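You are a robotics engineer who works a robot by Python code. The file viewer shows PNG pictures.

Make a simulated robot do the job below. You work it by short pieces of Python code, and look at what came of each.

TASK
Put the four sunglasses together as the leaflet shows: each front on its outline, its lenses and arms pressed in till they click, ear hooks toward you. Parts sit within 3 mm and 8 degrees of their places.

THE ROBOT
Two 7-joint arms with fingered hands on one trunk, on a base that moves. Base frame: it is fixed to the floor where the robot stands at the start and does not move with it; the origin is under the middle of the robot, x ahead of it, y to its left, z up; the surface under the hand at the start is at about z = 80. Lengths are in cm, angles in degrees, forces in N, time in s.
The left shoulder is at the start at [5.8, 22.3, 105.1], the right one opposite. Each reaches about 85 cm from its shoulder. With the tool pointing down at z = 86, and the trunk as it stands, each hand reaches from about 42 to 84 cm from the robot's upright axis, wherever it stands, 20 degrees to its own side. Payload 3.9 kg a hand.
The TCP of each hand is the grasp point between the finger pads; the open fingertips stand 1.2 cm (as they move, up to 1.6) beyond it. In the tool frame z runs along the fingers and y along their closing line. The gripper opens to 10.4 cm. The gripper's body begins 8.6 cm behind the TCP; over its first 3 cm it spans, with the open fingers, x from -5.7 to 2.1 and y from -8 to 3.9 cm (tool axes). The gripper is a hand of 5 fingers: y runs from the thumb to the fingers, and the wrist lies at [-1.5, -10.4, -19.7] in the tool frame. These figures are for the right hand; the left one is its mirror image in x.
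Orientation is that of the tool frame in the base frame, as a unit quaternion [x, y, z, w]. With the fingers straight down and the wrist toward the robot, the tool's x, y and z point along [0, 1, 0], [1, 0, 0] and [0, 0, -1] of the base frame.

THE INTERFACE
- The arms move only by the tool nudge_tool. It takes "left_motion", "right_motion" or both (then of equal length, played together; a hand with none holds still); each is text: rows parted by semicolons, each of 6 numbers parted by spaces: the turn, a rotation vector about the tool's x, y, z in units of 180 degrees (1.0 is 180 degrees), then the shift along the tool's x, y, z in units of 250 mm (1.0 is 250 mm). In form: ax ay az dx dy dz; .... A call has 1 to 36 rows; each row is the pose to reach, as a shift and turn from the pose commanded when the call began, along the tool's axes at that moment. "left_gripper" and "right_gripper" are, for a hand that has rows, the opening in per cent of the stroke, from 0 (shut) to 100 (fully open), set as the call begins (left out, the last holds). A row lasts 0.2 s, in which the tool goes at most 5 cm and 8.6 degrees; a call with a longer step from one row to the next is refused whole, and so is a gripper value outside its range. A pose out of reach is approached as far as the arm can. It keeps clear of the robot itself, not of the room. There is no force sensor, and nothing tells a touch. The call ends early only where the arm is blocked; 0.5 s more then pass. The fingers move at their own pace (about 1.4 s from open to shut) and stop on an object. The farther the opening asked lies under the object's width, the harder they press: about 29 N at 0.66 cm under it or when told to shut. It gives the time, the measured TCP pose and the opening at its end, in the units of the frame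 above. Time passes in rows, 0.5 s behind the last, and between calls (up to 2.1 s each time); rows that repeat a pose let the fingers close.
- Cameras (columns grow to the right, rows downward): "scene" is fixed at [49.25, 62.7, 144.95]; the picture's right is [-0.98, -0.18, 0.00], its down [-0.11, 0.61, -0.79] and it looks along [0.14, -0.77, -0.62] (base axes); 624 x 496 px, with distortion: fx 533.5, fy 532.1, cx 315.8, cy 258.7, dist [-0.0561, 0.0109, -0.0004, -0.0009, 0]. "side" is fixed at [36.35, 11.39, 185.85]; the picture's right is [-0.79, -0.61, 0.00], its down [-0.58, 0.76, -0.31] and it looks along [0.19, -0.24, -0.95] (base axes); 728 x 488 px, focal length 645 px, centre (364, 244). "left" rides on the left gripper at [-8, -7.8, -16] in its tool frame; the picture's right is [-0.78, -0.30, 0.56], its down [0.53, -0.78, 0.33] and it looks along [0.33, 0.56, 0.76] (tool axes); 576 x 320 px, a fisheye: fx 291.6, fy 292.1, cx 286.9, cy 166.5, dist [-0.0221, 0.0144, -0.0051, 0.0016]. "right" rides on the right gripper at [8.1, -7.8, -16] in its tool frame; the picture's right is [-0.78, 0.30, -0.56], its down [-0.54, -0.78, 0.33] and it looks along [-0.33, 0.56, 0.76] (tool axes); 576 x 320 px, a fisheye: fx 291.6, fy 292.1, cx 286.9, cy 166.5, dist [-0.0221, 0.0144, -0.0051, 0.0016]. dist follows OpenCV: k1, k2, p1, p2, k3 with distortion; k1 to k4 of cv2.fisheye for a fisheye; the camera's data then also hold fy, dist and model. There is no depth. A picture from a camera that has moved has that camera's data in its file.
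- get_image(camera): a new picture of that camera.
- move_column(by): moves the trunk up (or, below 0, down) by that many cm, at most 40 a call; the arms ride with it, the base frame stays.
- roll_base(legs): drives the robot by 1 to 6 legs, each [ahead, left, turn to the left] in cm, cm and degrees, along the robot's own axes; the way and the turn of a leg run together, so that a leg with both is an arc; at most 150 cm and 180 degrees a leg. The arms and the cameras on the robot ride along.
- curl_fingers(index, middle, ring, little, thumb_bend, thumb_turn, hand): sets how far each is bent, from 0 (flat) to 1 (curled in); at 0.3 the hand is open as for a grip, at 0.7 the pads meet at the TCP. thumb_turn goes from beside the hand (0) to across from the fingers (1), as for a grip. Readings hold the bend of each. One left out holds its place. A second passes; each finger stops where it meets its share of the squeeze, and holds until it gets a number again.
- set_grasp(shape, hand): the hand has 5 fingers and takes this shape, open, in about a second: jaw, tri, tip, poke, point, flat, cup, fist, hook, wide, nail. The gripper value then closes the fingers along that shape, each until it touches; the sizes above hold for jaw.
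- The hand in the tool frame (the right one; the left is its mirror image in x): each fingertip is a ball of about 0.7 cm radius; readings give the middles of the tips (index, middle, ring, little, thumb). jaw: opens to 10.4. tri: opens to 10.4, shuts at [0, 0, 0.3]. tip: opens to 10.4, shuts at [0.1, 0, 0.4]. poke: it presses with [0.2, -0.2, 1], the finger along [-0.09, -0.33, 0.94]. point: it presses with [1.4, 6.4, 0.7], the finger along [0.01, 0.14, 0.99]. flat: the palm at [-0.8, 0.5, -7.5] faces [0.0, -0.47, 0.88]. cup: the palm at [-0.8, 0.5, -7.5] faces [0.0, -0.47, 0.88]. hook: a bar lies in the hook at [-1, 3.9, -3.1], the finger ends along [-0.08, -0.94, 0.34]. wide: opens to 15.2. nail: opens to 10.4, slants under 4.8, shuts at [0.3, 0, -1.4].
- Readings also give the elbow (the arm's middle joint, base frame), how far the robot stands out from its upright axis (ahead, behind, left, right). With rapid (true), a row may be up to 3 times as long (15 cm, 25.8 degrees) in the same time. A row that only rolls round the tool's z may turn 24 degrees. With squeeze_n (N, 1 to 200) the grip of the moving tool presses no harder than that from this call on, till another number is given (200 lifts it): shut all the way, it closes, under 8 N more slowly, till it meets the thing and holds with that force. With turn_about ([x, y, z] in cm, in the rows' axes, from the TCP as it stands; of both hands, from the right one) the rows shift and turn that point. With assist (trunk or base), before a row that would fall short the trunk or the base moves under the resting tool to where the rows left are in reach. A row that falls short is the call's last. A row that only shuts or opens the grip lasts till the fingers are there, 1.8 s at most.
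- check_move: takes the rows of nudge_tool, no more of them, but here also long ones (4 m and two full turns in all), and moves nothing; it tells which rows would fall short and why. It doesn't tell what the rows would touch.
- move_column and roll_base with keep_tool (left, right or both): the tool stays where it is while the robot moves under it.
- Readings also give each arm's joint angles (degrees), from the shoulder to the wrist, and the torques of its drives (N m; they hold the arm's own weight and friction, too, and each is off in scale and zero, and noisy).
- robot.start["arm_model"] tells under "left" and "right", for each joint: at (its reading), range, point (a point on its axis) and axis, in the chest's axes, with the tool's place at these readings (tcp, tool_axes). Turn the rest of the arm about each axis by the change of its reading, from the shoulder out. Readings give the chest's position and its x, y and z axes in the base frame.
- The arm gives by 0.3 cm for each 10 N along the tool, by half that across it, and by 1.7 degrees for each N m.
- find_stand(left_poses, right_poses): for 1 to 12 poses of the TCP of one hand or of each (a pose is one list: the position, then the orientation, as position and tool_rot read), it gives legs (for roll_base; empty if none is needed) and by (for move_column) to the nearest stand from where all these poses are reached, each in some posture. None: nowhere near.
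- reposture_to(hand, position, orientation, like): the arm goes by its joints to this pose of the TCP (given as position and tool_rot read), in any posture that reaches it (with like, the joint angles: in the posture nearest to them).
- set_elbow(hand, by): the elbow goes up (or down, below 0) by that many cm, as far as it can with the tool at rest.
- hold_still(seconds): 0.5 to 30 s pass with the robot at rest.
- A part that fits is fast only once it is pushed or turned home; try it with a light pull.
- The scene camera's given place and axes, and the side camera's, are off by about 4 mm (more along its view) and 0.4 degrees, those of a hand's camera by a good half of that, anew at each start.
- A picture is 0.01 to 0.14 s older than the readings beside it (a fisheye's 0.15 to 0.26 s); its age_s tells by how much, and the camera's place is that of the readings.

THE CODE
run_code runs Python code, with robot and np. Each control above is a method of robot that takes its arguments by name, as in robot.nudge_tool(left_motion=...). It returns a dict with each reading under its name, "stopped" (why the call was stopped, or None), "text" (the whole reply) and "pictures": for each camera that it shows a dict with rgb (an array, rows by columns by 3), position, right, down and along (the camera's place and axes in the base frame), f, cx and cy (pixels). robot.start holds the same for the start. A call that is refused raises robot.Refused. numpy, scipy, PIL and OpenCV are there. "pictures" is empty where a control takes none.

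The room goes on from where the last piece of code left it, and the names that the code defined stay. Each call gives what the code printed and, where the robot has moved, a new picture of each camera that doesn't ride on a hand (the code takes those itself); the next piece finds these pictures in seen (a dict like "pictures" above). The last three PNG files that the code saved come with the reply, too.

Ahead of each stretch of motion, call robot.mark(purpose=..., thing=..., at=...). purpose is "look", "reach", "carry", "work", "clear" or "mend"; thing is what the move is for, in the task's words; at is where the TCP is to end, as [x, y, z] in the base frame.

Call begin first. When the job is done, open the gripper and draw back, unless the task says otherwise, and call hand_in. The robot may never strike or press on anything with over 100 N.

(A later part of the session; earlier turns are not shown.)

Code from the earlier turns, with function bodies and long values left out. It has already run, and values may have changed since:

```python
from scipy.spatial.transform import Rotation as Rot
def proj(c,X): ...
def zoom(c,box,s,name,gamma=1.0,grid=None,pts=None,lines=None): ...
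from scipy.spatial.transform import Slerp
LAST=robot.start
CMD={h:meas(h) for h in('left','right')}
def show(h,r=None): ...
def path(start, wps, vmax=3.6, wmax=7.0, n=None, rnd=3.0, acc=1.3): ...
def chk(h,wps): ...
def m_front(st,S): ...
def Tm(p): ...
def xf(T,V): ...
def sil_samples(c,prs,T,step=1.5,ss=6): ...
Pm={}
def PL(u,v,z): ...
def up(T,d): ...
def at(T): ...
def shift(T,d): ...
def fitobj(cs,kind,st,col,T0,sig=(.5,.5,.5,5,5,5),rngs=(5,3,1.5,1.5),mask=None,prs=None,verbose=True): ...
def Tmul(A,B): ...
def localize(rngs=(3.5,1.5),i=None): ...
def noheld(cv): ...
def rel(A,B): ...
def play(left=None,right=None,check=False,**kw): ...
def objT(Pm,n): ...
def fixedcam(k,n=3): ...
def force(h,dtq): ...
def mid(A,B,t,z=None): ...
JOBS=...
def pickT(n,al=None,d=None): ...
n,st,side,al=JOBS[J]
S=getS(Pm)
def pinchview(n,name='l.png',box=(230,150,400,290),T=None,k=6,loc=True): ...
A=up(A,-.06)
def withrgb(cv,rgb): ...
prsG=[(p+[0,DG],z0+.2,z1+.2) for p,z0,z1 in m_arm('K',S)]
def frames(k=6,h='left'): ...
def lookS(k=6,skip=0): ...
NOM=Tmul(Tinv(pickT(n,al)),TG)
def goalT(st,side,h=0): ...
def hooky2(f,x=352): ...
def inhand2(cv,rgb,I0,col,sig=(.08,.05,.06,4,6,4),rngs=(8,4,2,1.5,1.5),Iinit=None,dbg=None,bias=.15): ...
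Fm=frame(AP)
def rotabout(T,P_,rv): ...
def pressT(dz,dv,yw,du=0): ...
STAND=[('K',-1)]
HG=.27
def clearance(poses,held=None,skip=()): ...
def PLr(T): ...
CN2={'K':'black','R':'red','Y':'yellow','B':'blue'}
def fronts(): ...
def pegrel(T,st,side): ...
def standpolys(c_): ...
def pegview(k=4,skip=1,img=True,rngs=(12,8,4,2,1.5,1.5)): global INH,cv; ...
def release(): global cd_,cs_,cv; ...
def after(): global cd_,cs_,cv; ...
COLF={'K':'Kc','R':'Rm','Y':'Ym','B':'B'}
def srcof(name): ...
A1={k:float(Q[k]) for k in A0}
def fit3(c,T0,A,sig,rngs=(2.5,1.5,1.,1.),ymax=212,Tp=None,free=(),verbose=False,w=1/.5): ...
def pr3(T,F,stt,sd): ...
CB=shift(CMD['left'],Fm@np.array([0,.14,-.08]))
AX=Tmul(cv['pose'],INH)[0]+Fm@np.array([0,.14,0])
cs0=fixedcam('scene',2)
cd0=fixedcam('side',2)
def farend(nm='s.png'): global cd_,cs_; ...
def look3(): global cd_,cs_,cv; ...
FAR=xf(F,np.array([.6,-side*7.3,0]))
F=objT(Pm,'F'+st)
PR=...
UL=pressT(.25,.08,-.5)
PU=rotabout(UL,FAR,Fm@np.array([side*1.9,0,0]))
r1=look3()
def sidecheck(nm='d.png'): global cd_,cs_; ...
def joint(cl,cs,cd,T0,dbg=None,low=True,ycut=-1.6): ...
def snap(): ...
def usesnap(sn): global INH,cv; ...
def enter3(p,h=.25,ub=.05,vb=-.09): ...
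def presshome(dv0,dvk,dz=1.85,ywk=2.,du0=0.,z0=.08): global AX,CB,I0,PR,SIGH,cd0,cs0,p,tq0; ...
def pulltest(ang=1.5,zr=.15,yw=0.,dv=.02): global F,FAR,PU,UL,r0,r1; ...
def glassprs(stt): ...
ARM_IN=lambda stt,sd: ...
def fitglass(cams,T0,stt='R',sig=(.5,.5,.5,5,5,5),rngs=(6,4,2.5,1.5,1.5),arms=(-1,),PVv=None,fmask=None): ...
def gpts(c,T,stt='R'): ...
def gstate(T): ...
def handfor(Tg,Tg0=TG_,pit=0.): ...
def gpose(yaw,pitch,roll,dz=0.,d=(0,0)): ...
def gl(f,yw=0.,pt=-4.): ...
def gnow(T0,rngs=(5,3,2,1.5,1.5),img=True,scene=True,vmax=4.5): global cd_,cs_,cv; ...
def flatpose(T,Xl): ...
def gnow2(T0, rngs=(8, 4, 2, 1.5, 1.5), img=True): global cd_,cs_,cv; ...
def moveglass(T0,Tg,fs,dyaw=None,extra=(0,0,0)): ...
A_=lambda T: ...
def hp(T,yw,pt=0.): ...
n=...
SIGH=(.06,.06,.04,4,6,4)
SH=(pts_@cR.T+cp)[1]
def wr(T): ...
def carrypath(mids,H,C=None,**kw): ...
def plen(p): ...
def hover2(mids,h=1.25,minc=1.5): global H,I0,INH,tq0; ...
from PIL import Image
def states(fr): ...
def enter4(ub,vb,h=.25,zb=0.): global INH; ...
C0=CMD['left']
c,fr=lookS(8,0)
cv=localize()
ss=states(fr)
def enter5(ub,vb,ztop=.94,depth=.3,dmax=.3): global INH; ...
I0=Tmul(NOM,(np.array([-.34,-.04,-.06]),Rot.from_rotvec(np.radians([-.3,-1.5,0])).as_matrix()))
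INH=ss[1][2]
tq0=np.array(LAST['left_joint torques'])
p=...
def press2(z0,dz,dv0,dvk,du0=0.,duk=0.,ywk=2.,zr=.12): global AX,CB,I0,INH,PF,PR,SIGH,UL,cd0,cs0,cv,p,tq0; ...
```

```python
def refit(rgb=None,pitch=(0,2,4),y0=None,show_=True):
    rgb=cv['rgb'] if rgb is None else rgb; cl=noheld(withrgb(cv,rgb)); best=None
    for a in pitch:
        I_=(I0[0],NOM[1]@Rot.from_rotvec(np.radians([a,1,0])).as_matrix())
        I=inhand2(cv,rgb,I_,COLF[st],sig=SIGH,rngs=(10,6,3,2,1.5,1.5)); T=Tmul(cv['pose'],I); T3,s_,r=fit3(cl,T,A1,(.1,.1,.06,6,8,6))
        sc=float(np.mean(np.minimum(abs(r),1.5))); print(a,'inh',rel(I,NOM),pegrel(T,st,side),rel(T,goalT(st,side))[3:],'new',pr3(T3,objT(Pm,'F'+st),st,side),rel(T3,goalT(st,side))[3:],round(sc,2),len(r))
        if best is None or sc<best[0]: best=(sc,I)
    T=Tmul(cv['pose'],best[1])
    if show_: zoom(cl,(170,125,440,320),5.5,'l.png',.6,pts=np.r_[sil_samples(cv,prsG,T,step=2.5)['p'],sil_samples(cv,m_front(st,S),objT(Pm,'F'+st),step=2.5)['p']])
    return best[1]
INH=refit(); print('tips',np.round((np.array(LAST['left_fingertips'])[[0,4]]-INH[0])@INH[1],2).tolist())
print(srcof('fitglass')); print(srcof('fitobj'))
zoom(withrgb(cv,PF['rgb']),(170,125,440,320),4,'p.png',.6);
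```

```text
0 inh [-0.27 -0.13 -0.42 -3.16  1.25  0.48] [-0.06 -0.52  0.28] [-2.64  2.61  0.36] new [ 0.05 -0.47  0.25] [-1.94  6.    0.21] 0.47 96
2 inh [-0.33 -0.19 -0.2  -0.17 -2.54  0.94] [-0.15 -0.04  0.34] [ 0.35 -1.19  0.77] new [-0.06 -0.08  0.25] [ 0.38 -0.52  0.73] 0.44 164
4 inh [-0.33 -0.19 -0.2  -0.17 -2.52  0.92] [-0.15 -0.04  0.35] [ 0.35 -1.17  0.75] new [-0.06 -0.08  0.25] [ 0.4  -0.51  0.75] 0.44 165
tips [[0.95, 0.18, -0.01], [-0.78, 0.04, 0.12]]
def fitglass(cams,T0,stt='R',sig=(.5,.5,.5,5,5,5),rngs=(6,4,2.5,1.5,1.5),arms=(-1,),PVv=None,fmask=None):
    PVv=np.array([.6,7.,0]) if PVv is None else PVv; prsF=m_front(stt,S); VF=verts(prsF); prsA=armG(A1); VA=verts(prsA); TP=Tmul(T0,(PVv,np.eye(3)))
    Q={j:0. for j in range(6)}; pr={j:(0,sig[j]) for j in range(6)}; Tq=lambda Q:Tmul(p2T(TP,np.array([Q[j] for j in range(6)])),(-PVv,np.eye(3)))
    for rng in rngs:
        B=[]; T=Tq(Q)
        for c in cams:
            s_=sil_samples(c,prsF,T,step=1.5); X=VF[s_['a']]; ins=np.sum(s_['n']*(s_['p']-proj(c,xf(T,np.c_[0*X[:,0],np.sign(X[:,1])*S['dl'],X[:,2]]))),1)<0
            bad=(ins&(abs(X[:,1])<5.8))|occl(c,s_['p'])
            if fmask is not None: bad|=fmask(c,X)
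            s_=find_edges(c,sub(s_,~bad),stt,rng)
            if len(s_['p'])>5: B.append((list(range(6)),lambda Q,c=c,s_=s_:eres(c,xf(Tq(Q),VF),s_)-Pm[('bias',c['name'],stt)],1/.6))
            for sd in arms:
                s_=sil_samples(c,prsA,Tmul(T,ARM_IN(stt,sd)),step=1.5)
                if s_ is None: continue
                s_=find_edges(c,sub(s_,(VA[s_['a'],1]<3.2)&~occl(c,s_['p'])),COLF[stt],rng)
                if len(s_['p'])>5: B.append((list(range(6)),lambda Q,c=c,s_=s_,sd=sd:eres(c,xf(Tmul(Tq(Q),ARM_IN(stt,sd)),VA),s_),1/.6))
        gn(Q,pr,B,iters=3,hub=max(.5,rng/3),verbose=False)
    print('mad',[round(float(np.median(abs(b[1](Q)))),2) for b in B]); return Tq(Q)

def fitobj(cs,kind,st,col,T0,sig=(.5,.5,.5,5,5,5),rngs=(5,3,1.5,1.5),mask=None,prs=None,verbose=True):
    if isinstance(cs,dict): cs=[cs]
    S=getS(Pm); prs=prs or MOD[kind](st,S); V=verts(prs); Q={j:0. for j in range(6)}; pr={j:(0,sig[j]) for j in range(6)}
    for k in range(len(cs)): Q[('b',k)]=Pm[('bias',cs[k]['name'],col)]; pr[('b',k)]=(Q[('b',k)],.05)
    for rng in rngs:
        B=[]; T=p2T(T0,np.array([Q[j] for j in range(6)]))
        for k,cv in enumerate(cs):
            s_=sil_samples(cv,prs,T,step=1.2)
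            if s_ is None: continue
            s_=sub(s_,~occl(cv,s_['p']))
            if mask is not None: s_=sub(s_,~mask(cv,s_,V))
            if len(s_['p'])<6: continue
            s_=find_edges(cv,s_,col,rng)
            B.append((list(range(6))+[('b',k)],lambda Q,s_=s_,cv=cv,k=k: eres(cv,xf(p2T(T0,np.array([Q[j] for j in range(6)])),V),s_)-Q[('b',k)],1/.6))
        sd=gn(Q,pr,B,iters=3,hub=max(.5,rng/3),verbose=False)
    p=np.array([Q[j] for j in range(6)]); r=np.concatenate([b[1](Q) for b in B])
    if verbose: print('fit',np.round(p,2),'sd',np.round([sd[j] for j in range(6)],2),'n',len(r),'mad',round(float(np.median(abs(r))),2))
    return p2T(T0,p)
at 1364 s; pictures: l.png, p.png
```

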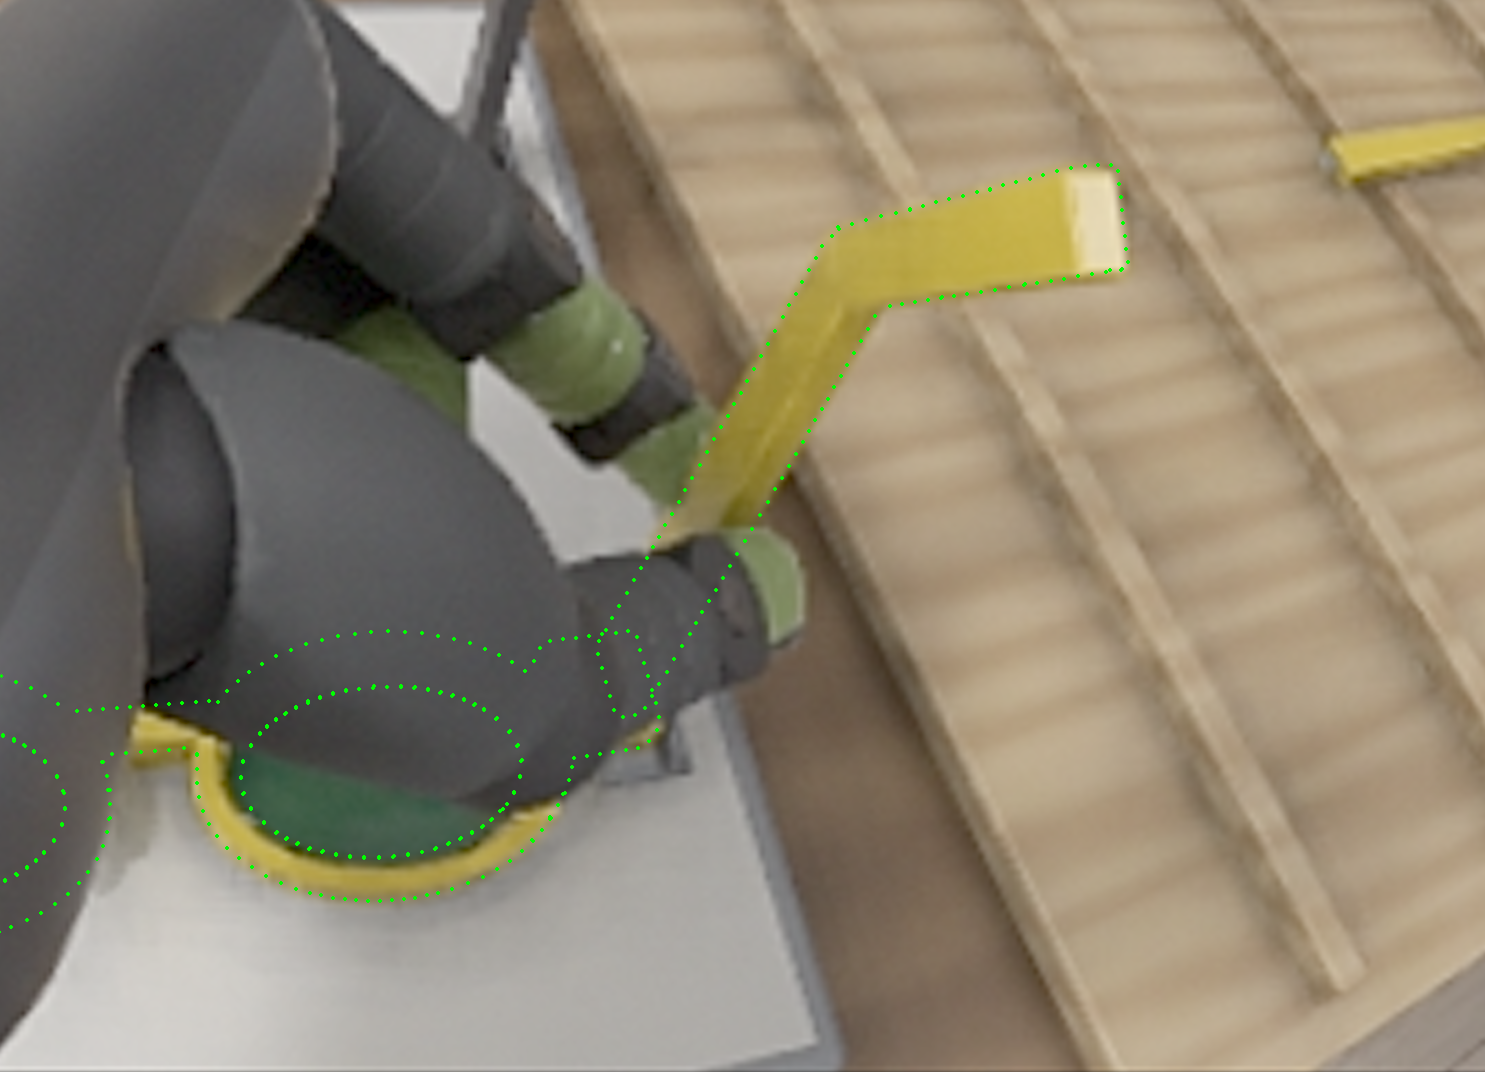

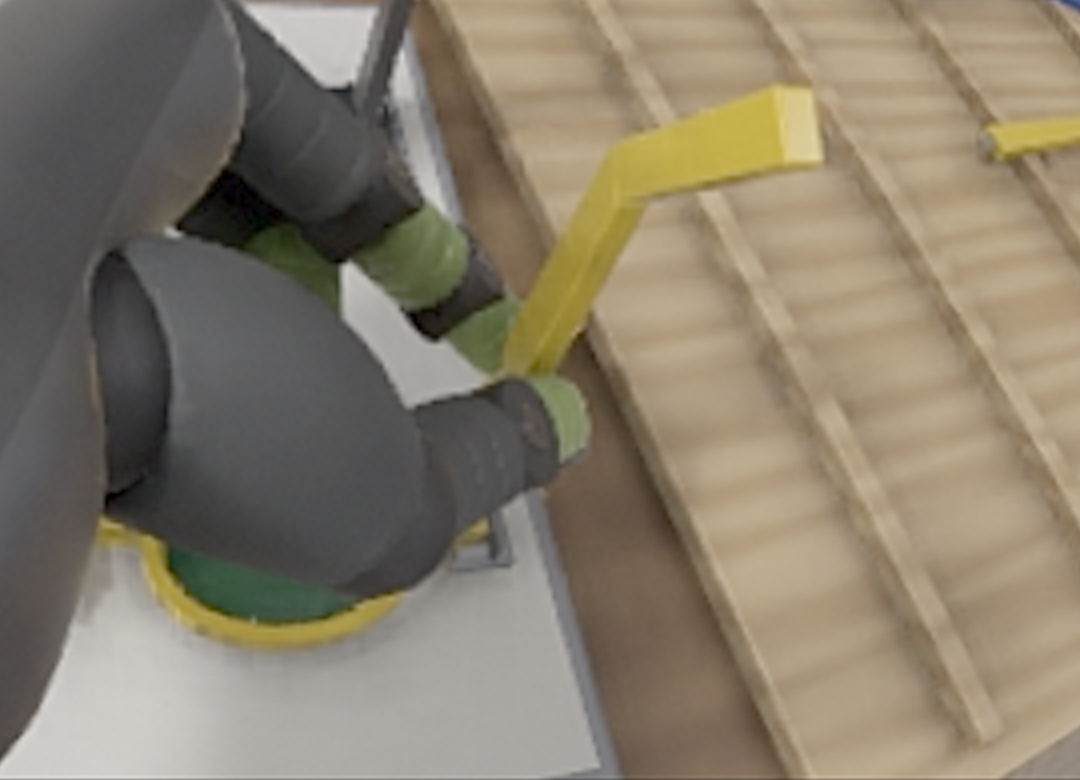

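```python
def pull2(ang=1.7):
    global PU,FAR,F,r1,INH
    F=objT(Pm,'F'+st); FAR=xf(F,np.array([.6,-side*7.3,0])); PU=rotabout(UL,FAR,Fm@np.array([side*ang,0,0]))
    robot.mark(purpose='work',thing=CN2[st]+' arm',at=at(PU))
    play(left=[mid(UL,PU,.45),mid(UL,PU,.85),PU],squeeze_n=12); show('left')
    r1=look3(); INH=refit(pitch=(-3,0,3)); print('F',force('left',np.array(LAST['left_joint torques'])-tq0))
    print('tips',np.round((np.array(LAST['left_fingertips'])[[0,4]]-INH[0])@INH[1],2).tolist())
    c_=noheld(r1[2]); c_['held']=[(prsG,INH)]
    for nm,cams in(('rest',[cs0,cd0]),('pull',r1[:2])):
        if (st,-side) in STAND:
            G=up(goalT(st,-side),.25); T_=fitobj(cams,'arm',st,st,G,sig=(.1,.1,.1,3,2,3),rngs=(5,3,2,1.5,1.5),prs=prsG,mask=lambda c_,s_,V:V[s_['a'],1]>(2.0 if c_['name']!='scene' else 3.),verbose=False); print(nm,'other arm',rel(T_,G))
    ims=[]
    for c in(cs0,r1[0],cd0,r1[1]):
        q=proj(c,xf(F,np.array([[.6,0,0]])))[0]; x,y=int(q[0]),int(q[1]); ims.append(zoom(c,(x-50,y-35,x+50,y+35),7,None,.7,pts=sil_samples(c,m_front(st,S),F,step=2.5)['p']))
    W,Hh=ims[0].size; o=Image.new('RGB',(W*2,Hh*2))
    for i,im in enumerate(ims): o.paste(im,((i%2)*W,(i//2)*Hh))
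    o.save('s.png')
pull2(1.8)
```

```text
left t 1365.8 pos [48.58 -9.81 88.17] meas-cmd [-0.04 -0.13  0.02] [-0.04  0.2   0.  ] w 0.01 q [126.0, 134.4, -113.7, 132.3, 101.0, -42.3, 34.9]
n 379 mad 0.22 step 0.001
view 238 [ 0.01  0.01 -0.02  0.02  0.04 -0.13] true-cmd [ 0.02 -0.11 -0.05 -0.05  0.15 -0.1 ]
-3 inh [-0.33 -0.2  -0.31 -0.93 -0.86  4.76] [-0.47 -0.25  0.88] [-2.48  0.81  4.85] new [-0.42 -0.24  0.92] [-2.59  1.96  4.46] 0.34 169
0 inh [-0.34 -0.21 -0.31 -0.95 -0.73  4.7 ] [-0.47 -0.25  0.89] [-2.5   0.93  4.79] new [-0.42 -0.23  0.93] [-2.61  1.97  4.45] 0.34 169
3 inh [-0.34 -0.22 -0.3  -0.94 -0.63  4.68] [-0.47 -0.24  0.9 ] [-2.5   1.03  4.77] new [-0.42 -0.23  0.94] [-2.62  2.07  4.4 ] 0.34 170
F [ 0.6 -5.8 -0.3]
tips [[0.85, 0.02, 0.07], [-0.96, -0.13, -0.09]]
at 1371 s; pictures: scene, side, l.png, s.png
```

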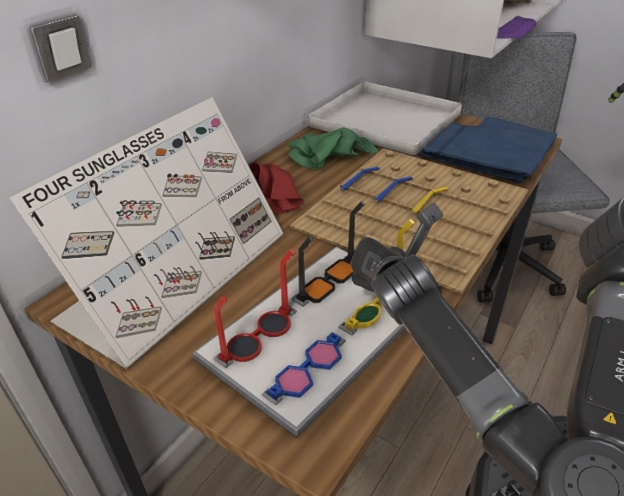

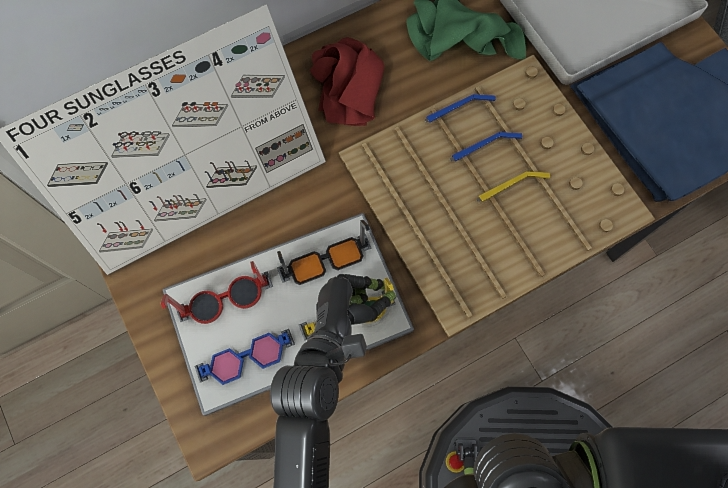

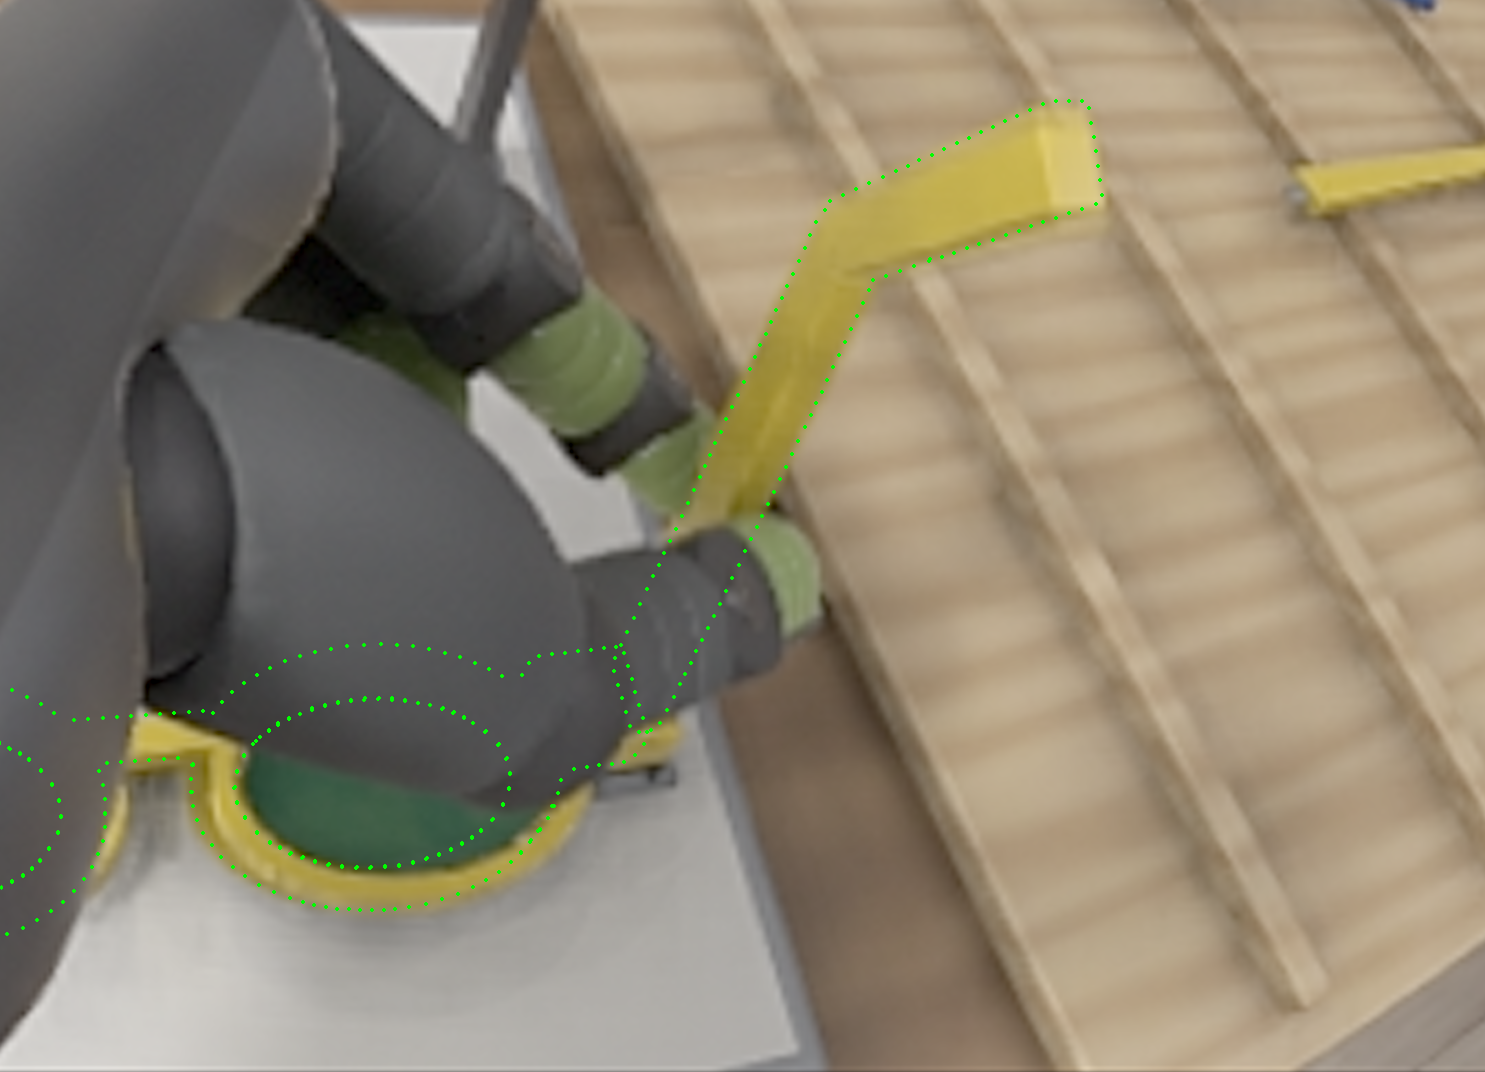

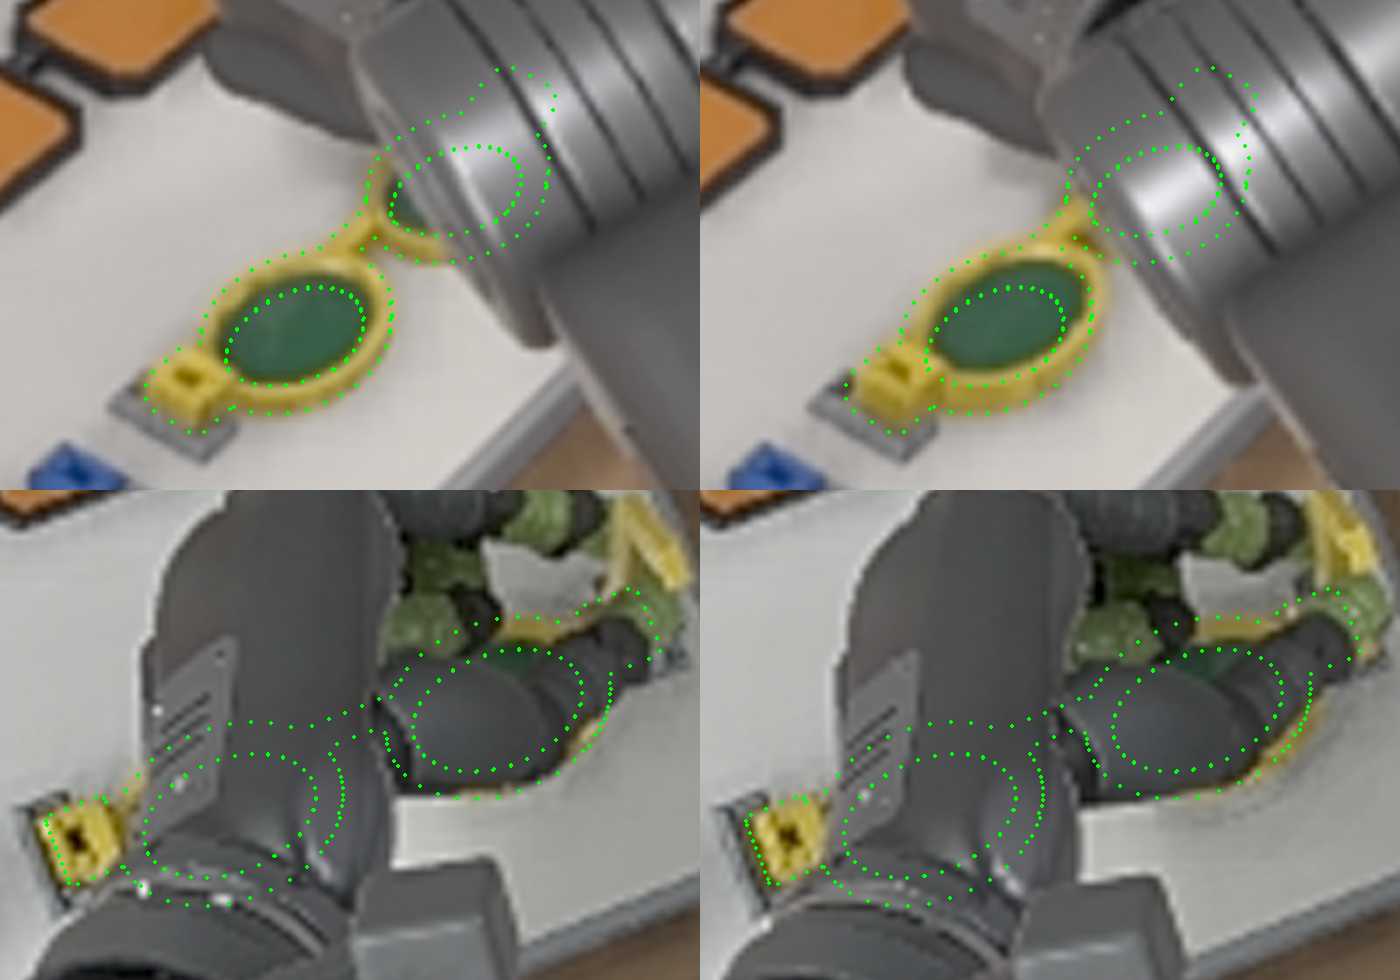

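```python
def setdown(ub=-.08,vb=-.04,h=.33,ang=1.8):
    global INH,UL
    a=hooky2(frames(1)[0])
    for k in range(10):
        fb=frames(1)[0]; b=hooky2(fb)
        if abs(a-b)<.5: break
        a=b
    I=inhand2(cv,fb['rgb'],(INH[0],INH[1]),COLF[st],sig=SIGH,rngs=(10,6,3,1.5,1.5)); T=Tmul(cv['pose'],I); G=goalT(st,side,h); r=rel(T,G); P=pegrel(T,st,side)
    O=G[0]+Fm@np.array([ub,vb,0]); C0=CMD['left']; d=O-T[0]; dl=d*[1,1,0]
    roll=Fm@np.array([0,-r[5],0]); back=Fm@np.array([-side*ang,0,0])
    # top of the arm leans +u for roll>0: turn it back about the pinch
    tv=Rot.from_rotvec(np.radians(roll)).apply(-T[1][:,1]); assert abs((Fm.T@tv)[0])<=abs((Fm.T@-T[1][:,1])[0])+1e-3
    W=lambda f,g:shift(rotabout(C0,T[0],roll*f+back*g),dl*(f*.6+g*.4)+[0,0,d[2]*g])
    robot.mark(purpose='work',thing=CN2[st]+' arm',at=at(W(1,1)))
    play(left=[W(.6,0),W(1,.15),W(1,.5),W(1,.85),W(1,1)]); UL=CMD['left']; INH=I
    print('hook',round(b,1),k,'peg',P,r[3:],'move',np.round(Fm.T@d,2)); show('left')
def checkdown():
    global r1,INH
    r1=look3(); INH=refit(pitch=(-2,1)); F=objT(Pm,'F'+st)
    print('tips',np.round((np.array(LAST['left_fingertips'])[[0,4]]-INH[0])@INH[1],2).tolist())
    ims=[]
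    for c in(cs0,r1[0],cd0,r1[1]):
        q=proj(c,xf(F,np.array([[.6,0,0]])))[0]; x,y=int(q[0]),int(q[1]); ims.append(zoom(c,(x-50,y-35,x+50,y+35),7,None,.7,pts=sil_samples(c,m_front(st,S),F,step=2.5)['p']))
    W,Hh=ims[0].size; o=Image.new('RGB',(W*2,Hh*2))
    for i,im in enumerate(ims): o.paste(im,((i%2)*W,(i//2)*Hh))
    o.save('s.png')
setdown(); checkdown()
```

```text
hook 156.8 0 peg [-0.27 -0.52  0.83] [-3.27 -2.35  4.47] move [-0.19  0.19 -0.47]
left t 1375.3 pos [48.53 -9.46 87.67] meas-cmd [-0.01 -0.04 -0.04] [-0.07 -0.27 -0.21] w 0.01 q [127.6, 137.5, -115.4, 133.5, 98.9, -40.8, 29.9]
n 385 mad 0.223 step 0.001
view 239 [ 0.02  0.07 -0.04  0.05  0.04 -0.1 ] true-cmd [ 0.    0.02 -0.03  0.03 -0.18 -0.19]
-2 inh [-0.24 -0.18 -0.4  -1.81 -4.26  4.32] [-0.2   0.03  0.38] [-1.42 -2.45 -0.27] new [-0.16  0.04  0.38] [-1.42 -0.81 -0.49] 0.31 159
1 inh [-0.25 -0.19 -0.39 -1.82 -4.16  4.29] [-0.21  0.04  0.39] [-1.42 -2.35 -0.3 ] new [-0.17  0.05  0.39] [-1.41 -0.75 -0.49] 0.31 160
tips [[0.87, 0.0, 0.19], [-0.89, -0.07, 0.12]]
at 1381 s; pictures: scene, side, l.png, s.png
```

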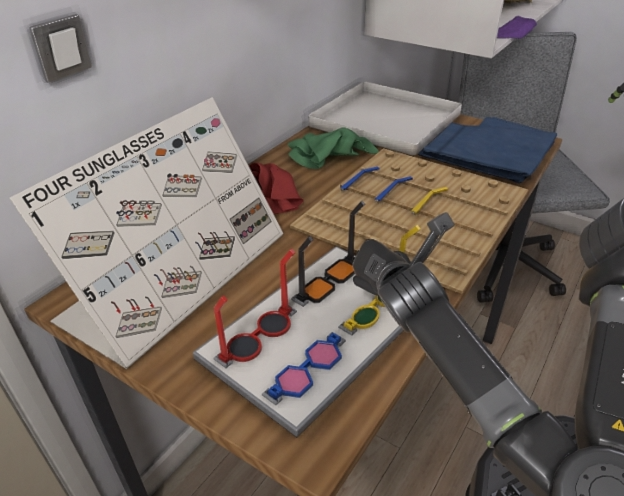

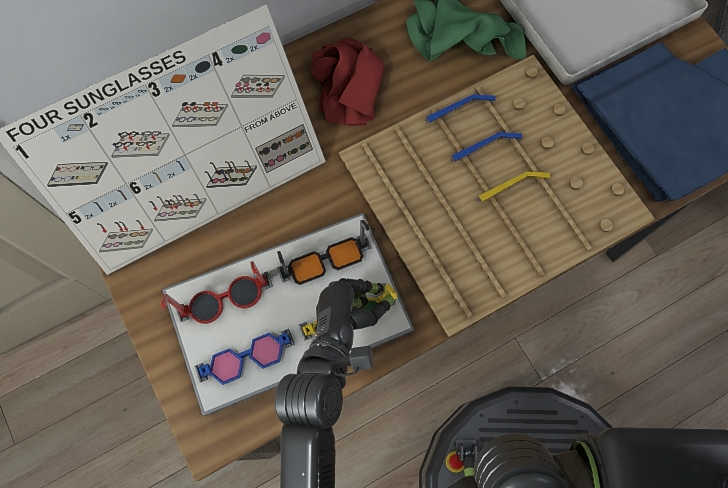

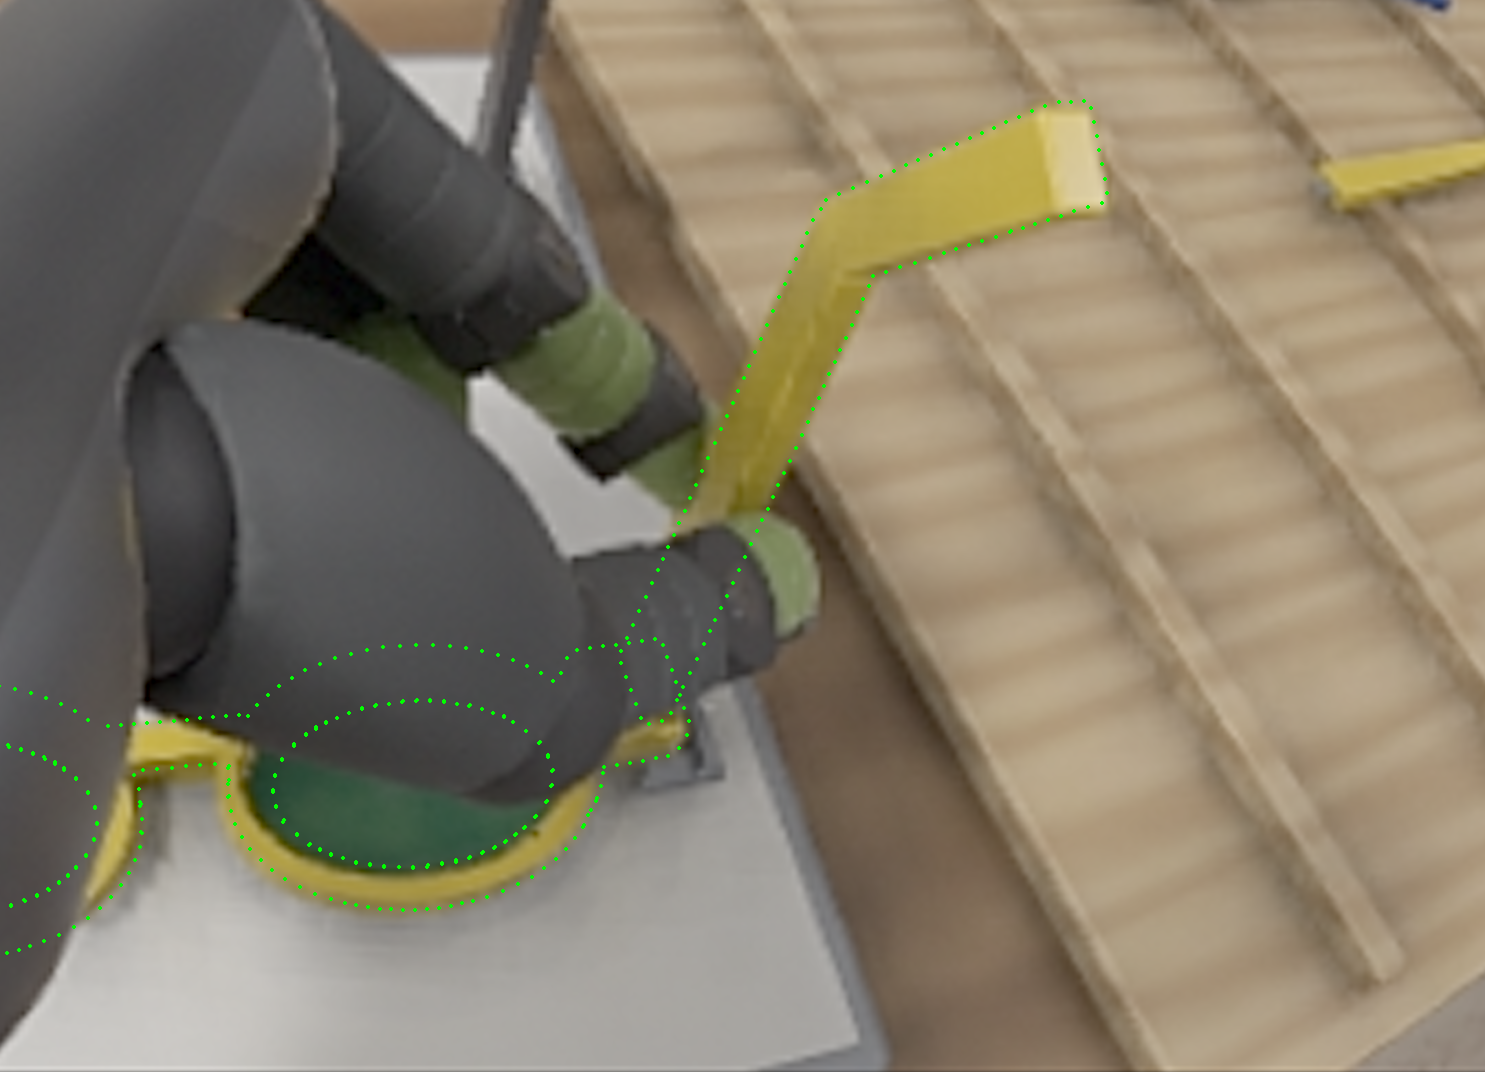

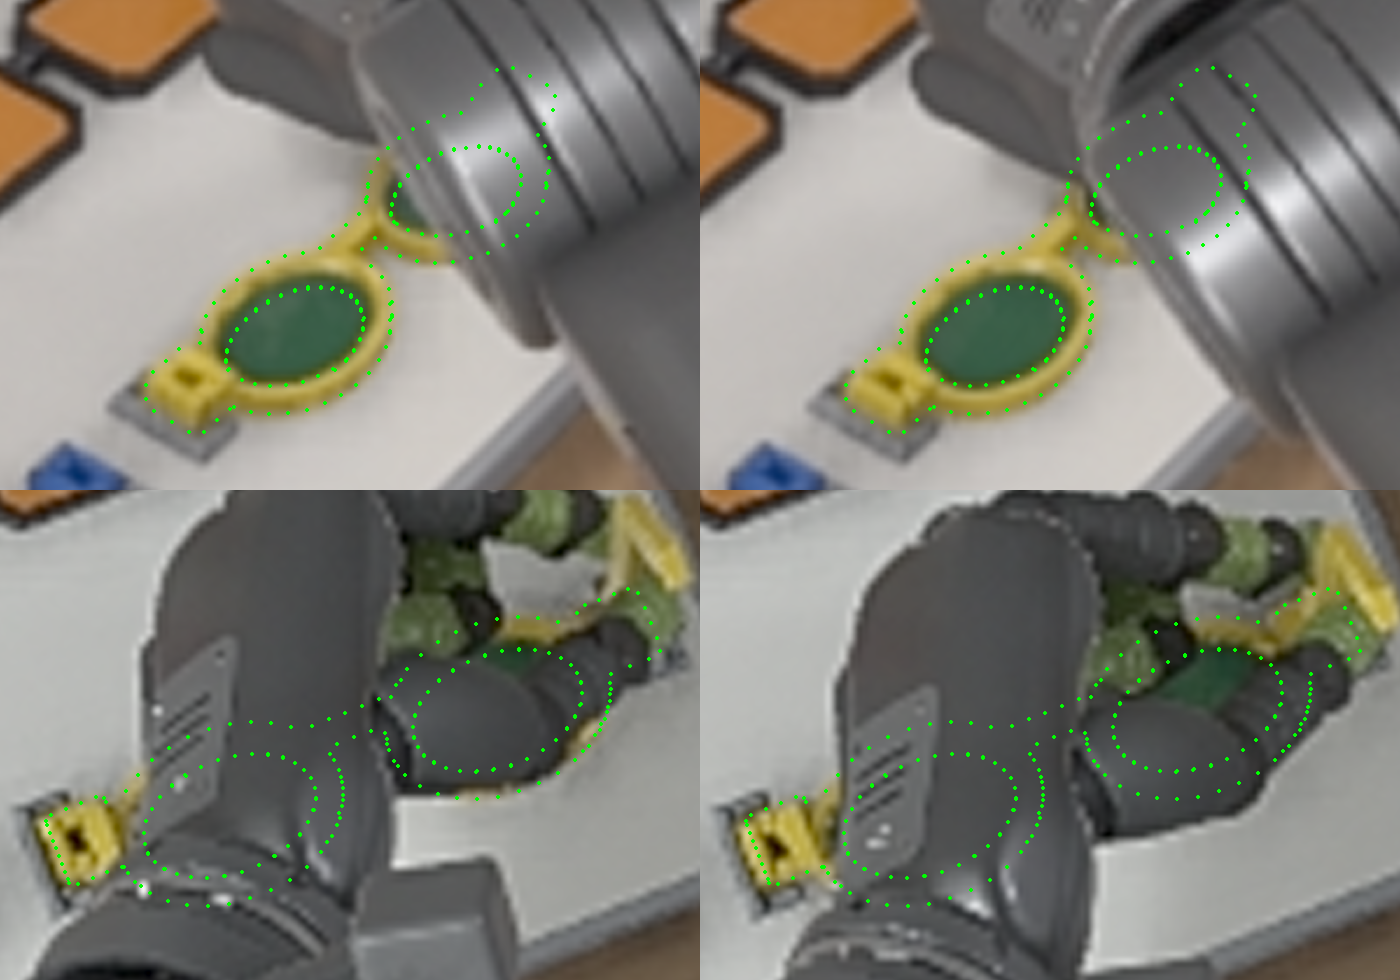

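```python
B=CMD['left']; print(clearance([B,shift(B,Fm@np.array([0,2.2,1.2])),shift(B,Fm@np.array([0,4.0,5.0]))]))
assert clearance([shift(B,Fm@np.array([0,4.0,5.0]))])[0]>1.2
release(); after()
```

```text
(4.4, 2)
left t 1385.1 pos [50.52 -6.12 92.57] meas-cmd [-0.05 -0.15 -0.14] [ 0.02 -0.22 -0.25] w 2.65 q [126.9, 137.1, -101.5, 129.1, 110.0, -51.0, 27.6]
n 389 mad 0.226 step 0.001
view 240 [ 0.02 -0.01 -0.03  0.08  0.04  0.01] true-cmd [ 0.03 -0.15 -0.17  0.08 -0.19 -0.12]
fronts {'R': [-0.03, 0.04, 0.04], 'K': [-0.11, 0.02, 0.1], 'B': [-0.13, 0.06, 0.1], 'Y': [-0.08, 0.05, 0.05]}
('Y', -1) gap 0.14 shift [-0.1 -0. ] tilt [-0.57  4.21  0.8 ]
('Y', -1) gap 0.13 shift [-0.1  -0.01] tilt [-0.51  4.57  0.82]
at 1393 s; pictures: scene, side, l.png
```

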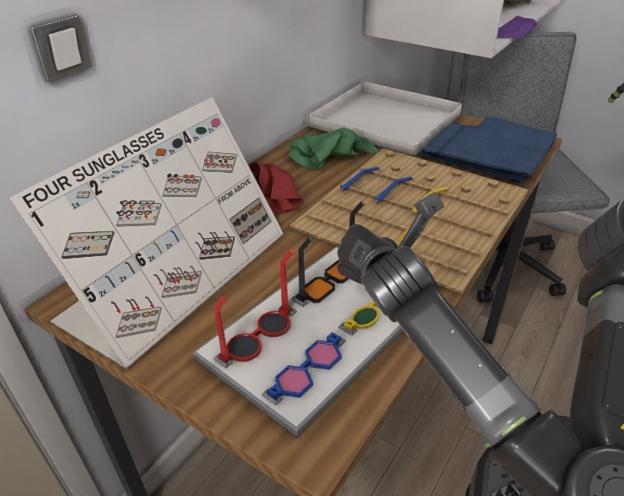

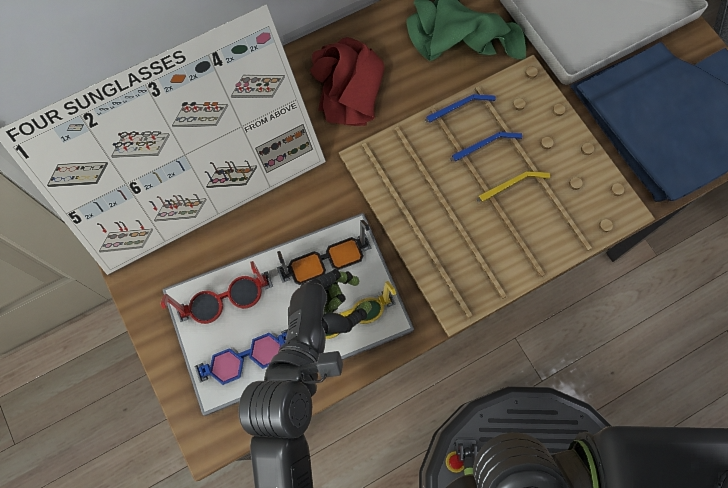

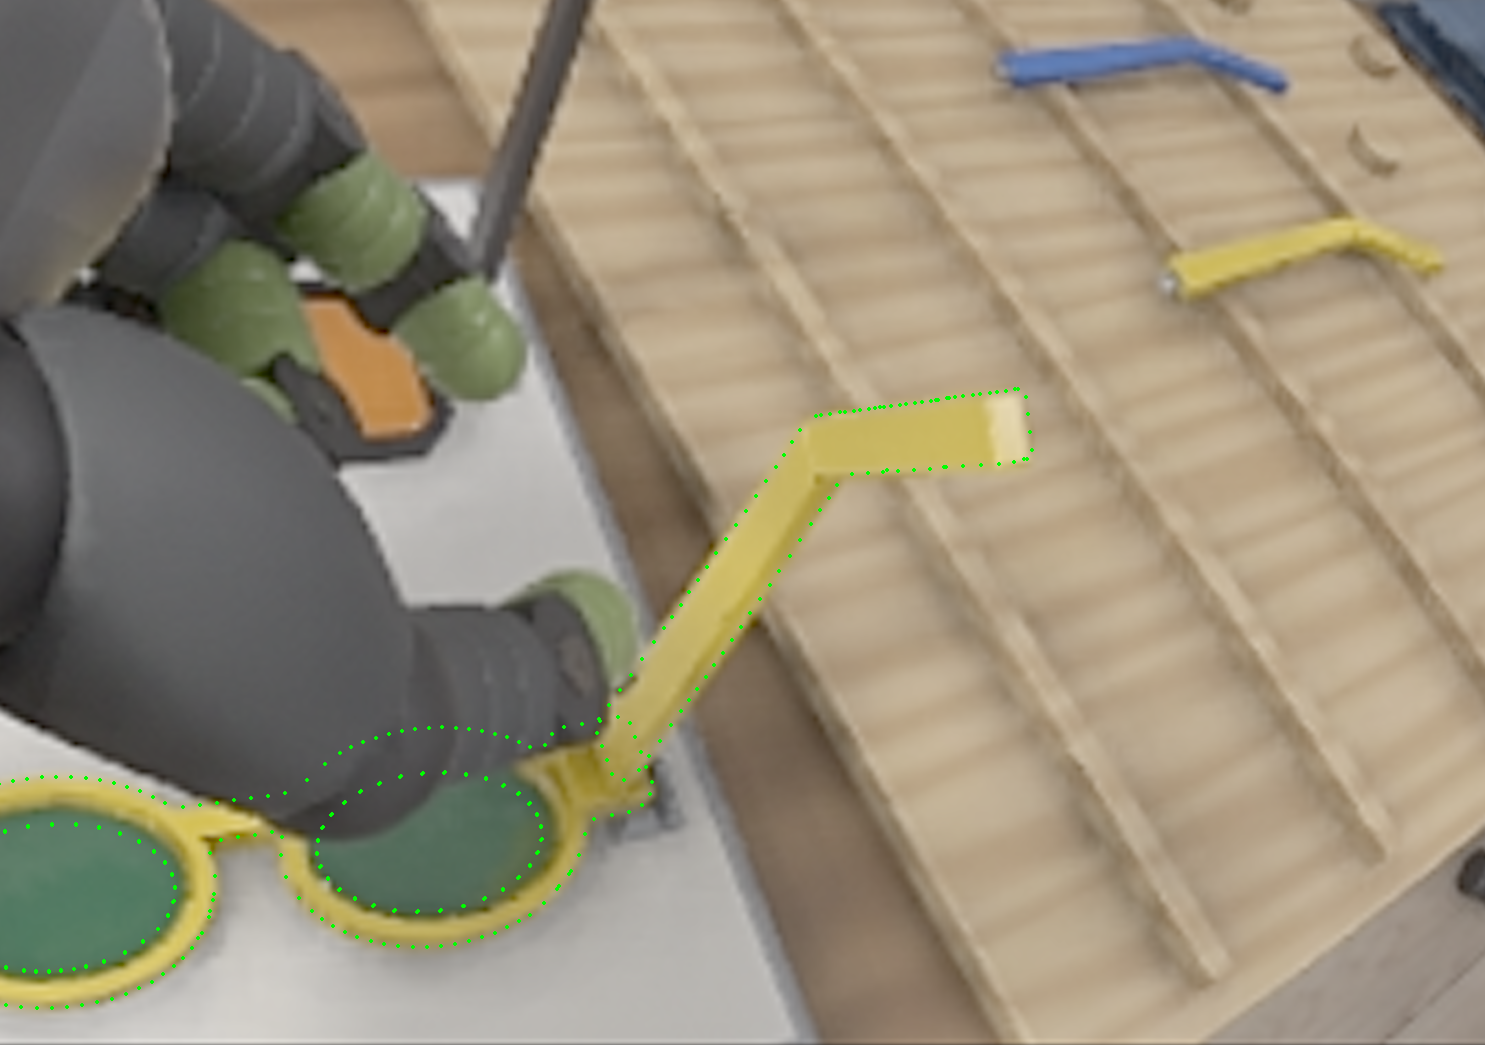

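```python
def toarm2(J,dry=False,N=500,dmin=27.2,cmin=2.0):
    global n,st,side,al,A
    n,st,side,al=JOBS[J]; A=up(pickT(n,al),-.03); C=CMD['left']; u0,v0,_=PLr(C); u1,v1,_=PLr(A)
    sl=Slerp([0,1],Rot.from_matrix([C[1],A[1]])); Rr=lambda t:sl(t).as_matrix(); rs=np.random.RandomState(1); res=[]
    for k in range(N):
        m=[(u0+rs.uniform(-1,3),v0-rs.uniform(0,2),rs.uniform(99,102),rs.uniform(.05,.2)),(rs.uniform(u0,u1),rs.uniform(-26,-20),rs.uniform(98,102),rs.uniform(.45,.8))]
        p=path(C,[(PL(u,v,z),Rr(t)) for u,v,z,t in m]+[up(A,5),A],vmax=3.6,wmax=7,rnd=2.5,acc=.9)
        d=min(np.linalg.norm(wr(T)-SH) for T in p)
        if d<dmin: continue
        res.append((plen(p)+.5*len(p),d,m,p))
    res.sort(key=lambda r:r[0])
    for L,d,m,p in res:
        cl=clearance(p)
        if cl[0]>=cmin: break
    else: raise RuntimeError('no path')
    print(len(p),'rows, clearance',cl,'wrist',round(d,1),np.round(m,2).tolist())
    if dry: print(chk('left',p)); return
    robot.mark(purpose='reach',thing=CN2[st]+' arm',at=at(A)); play(left=p+[p[-1]]*min(4,36-len(p)),lg=24,check=True); show('left'); print('elbow',PLr((np.array(LAST['left_elbow']),0)))
toarm2(5); cv=pinchview(n,k=4); ids=fronts()
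```

```text
20 rows, clearance (2.4, 6) wrist 27.3 [[-1.76, -12.31, 99.1, 0.16], [0.42, -20.31, 98.89, 0.54]]
left t 1399.7 pos [ 43.75 -38.72  82.21] meas-cmd [-0.08 -0.05 -0.07] [ 0.18 -0.02  0.03] w 2.65 q [112.7, 9.9, -121.7, 86.3, 71.1, -105.0, 90.6]
elbow [ -5.  -27.4 111.6]
n 529 mad 0.227 step 0.004
view 241 [ 0.01 -0.    0.16  0.    0.12  0.1 ] true-cmd [-0.13 -0.09  0.07  0.31  0.11  0.08]
tips in arm frame [[1.84, -4.6, -0.07], [-2.1, -4.6, -0.16]]
fronts {'R': [0.01, 0.07, 0.05], 'K': [-0.03, -0.03, -0.25], 'B': [0.02, -0.01, -0.07], 'Y': [-0.06, 0.07, -0.01]}
at 1407 s; pictures: scene, side, l.png
```

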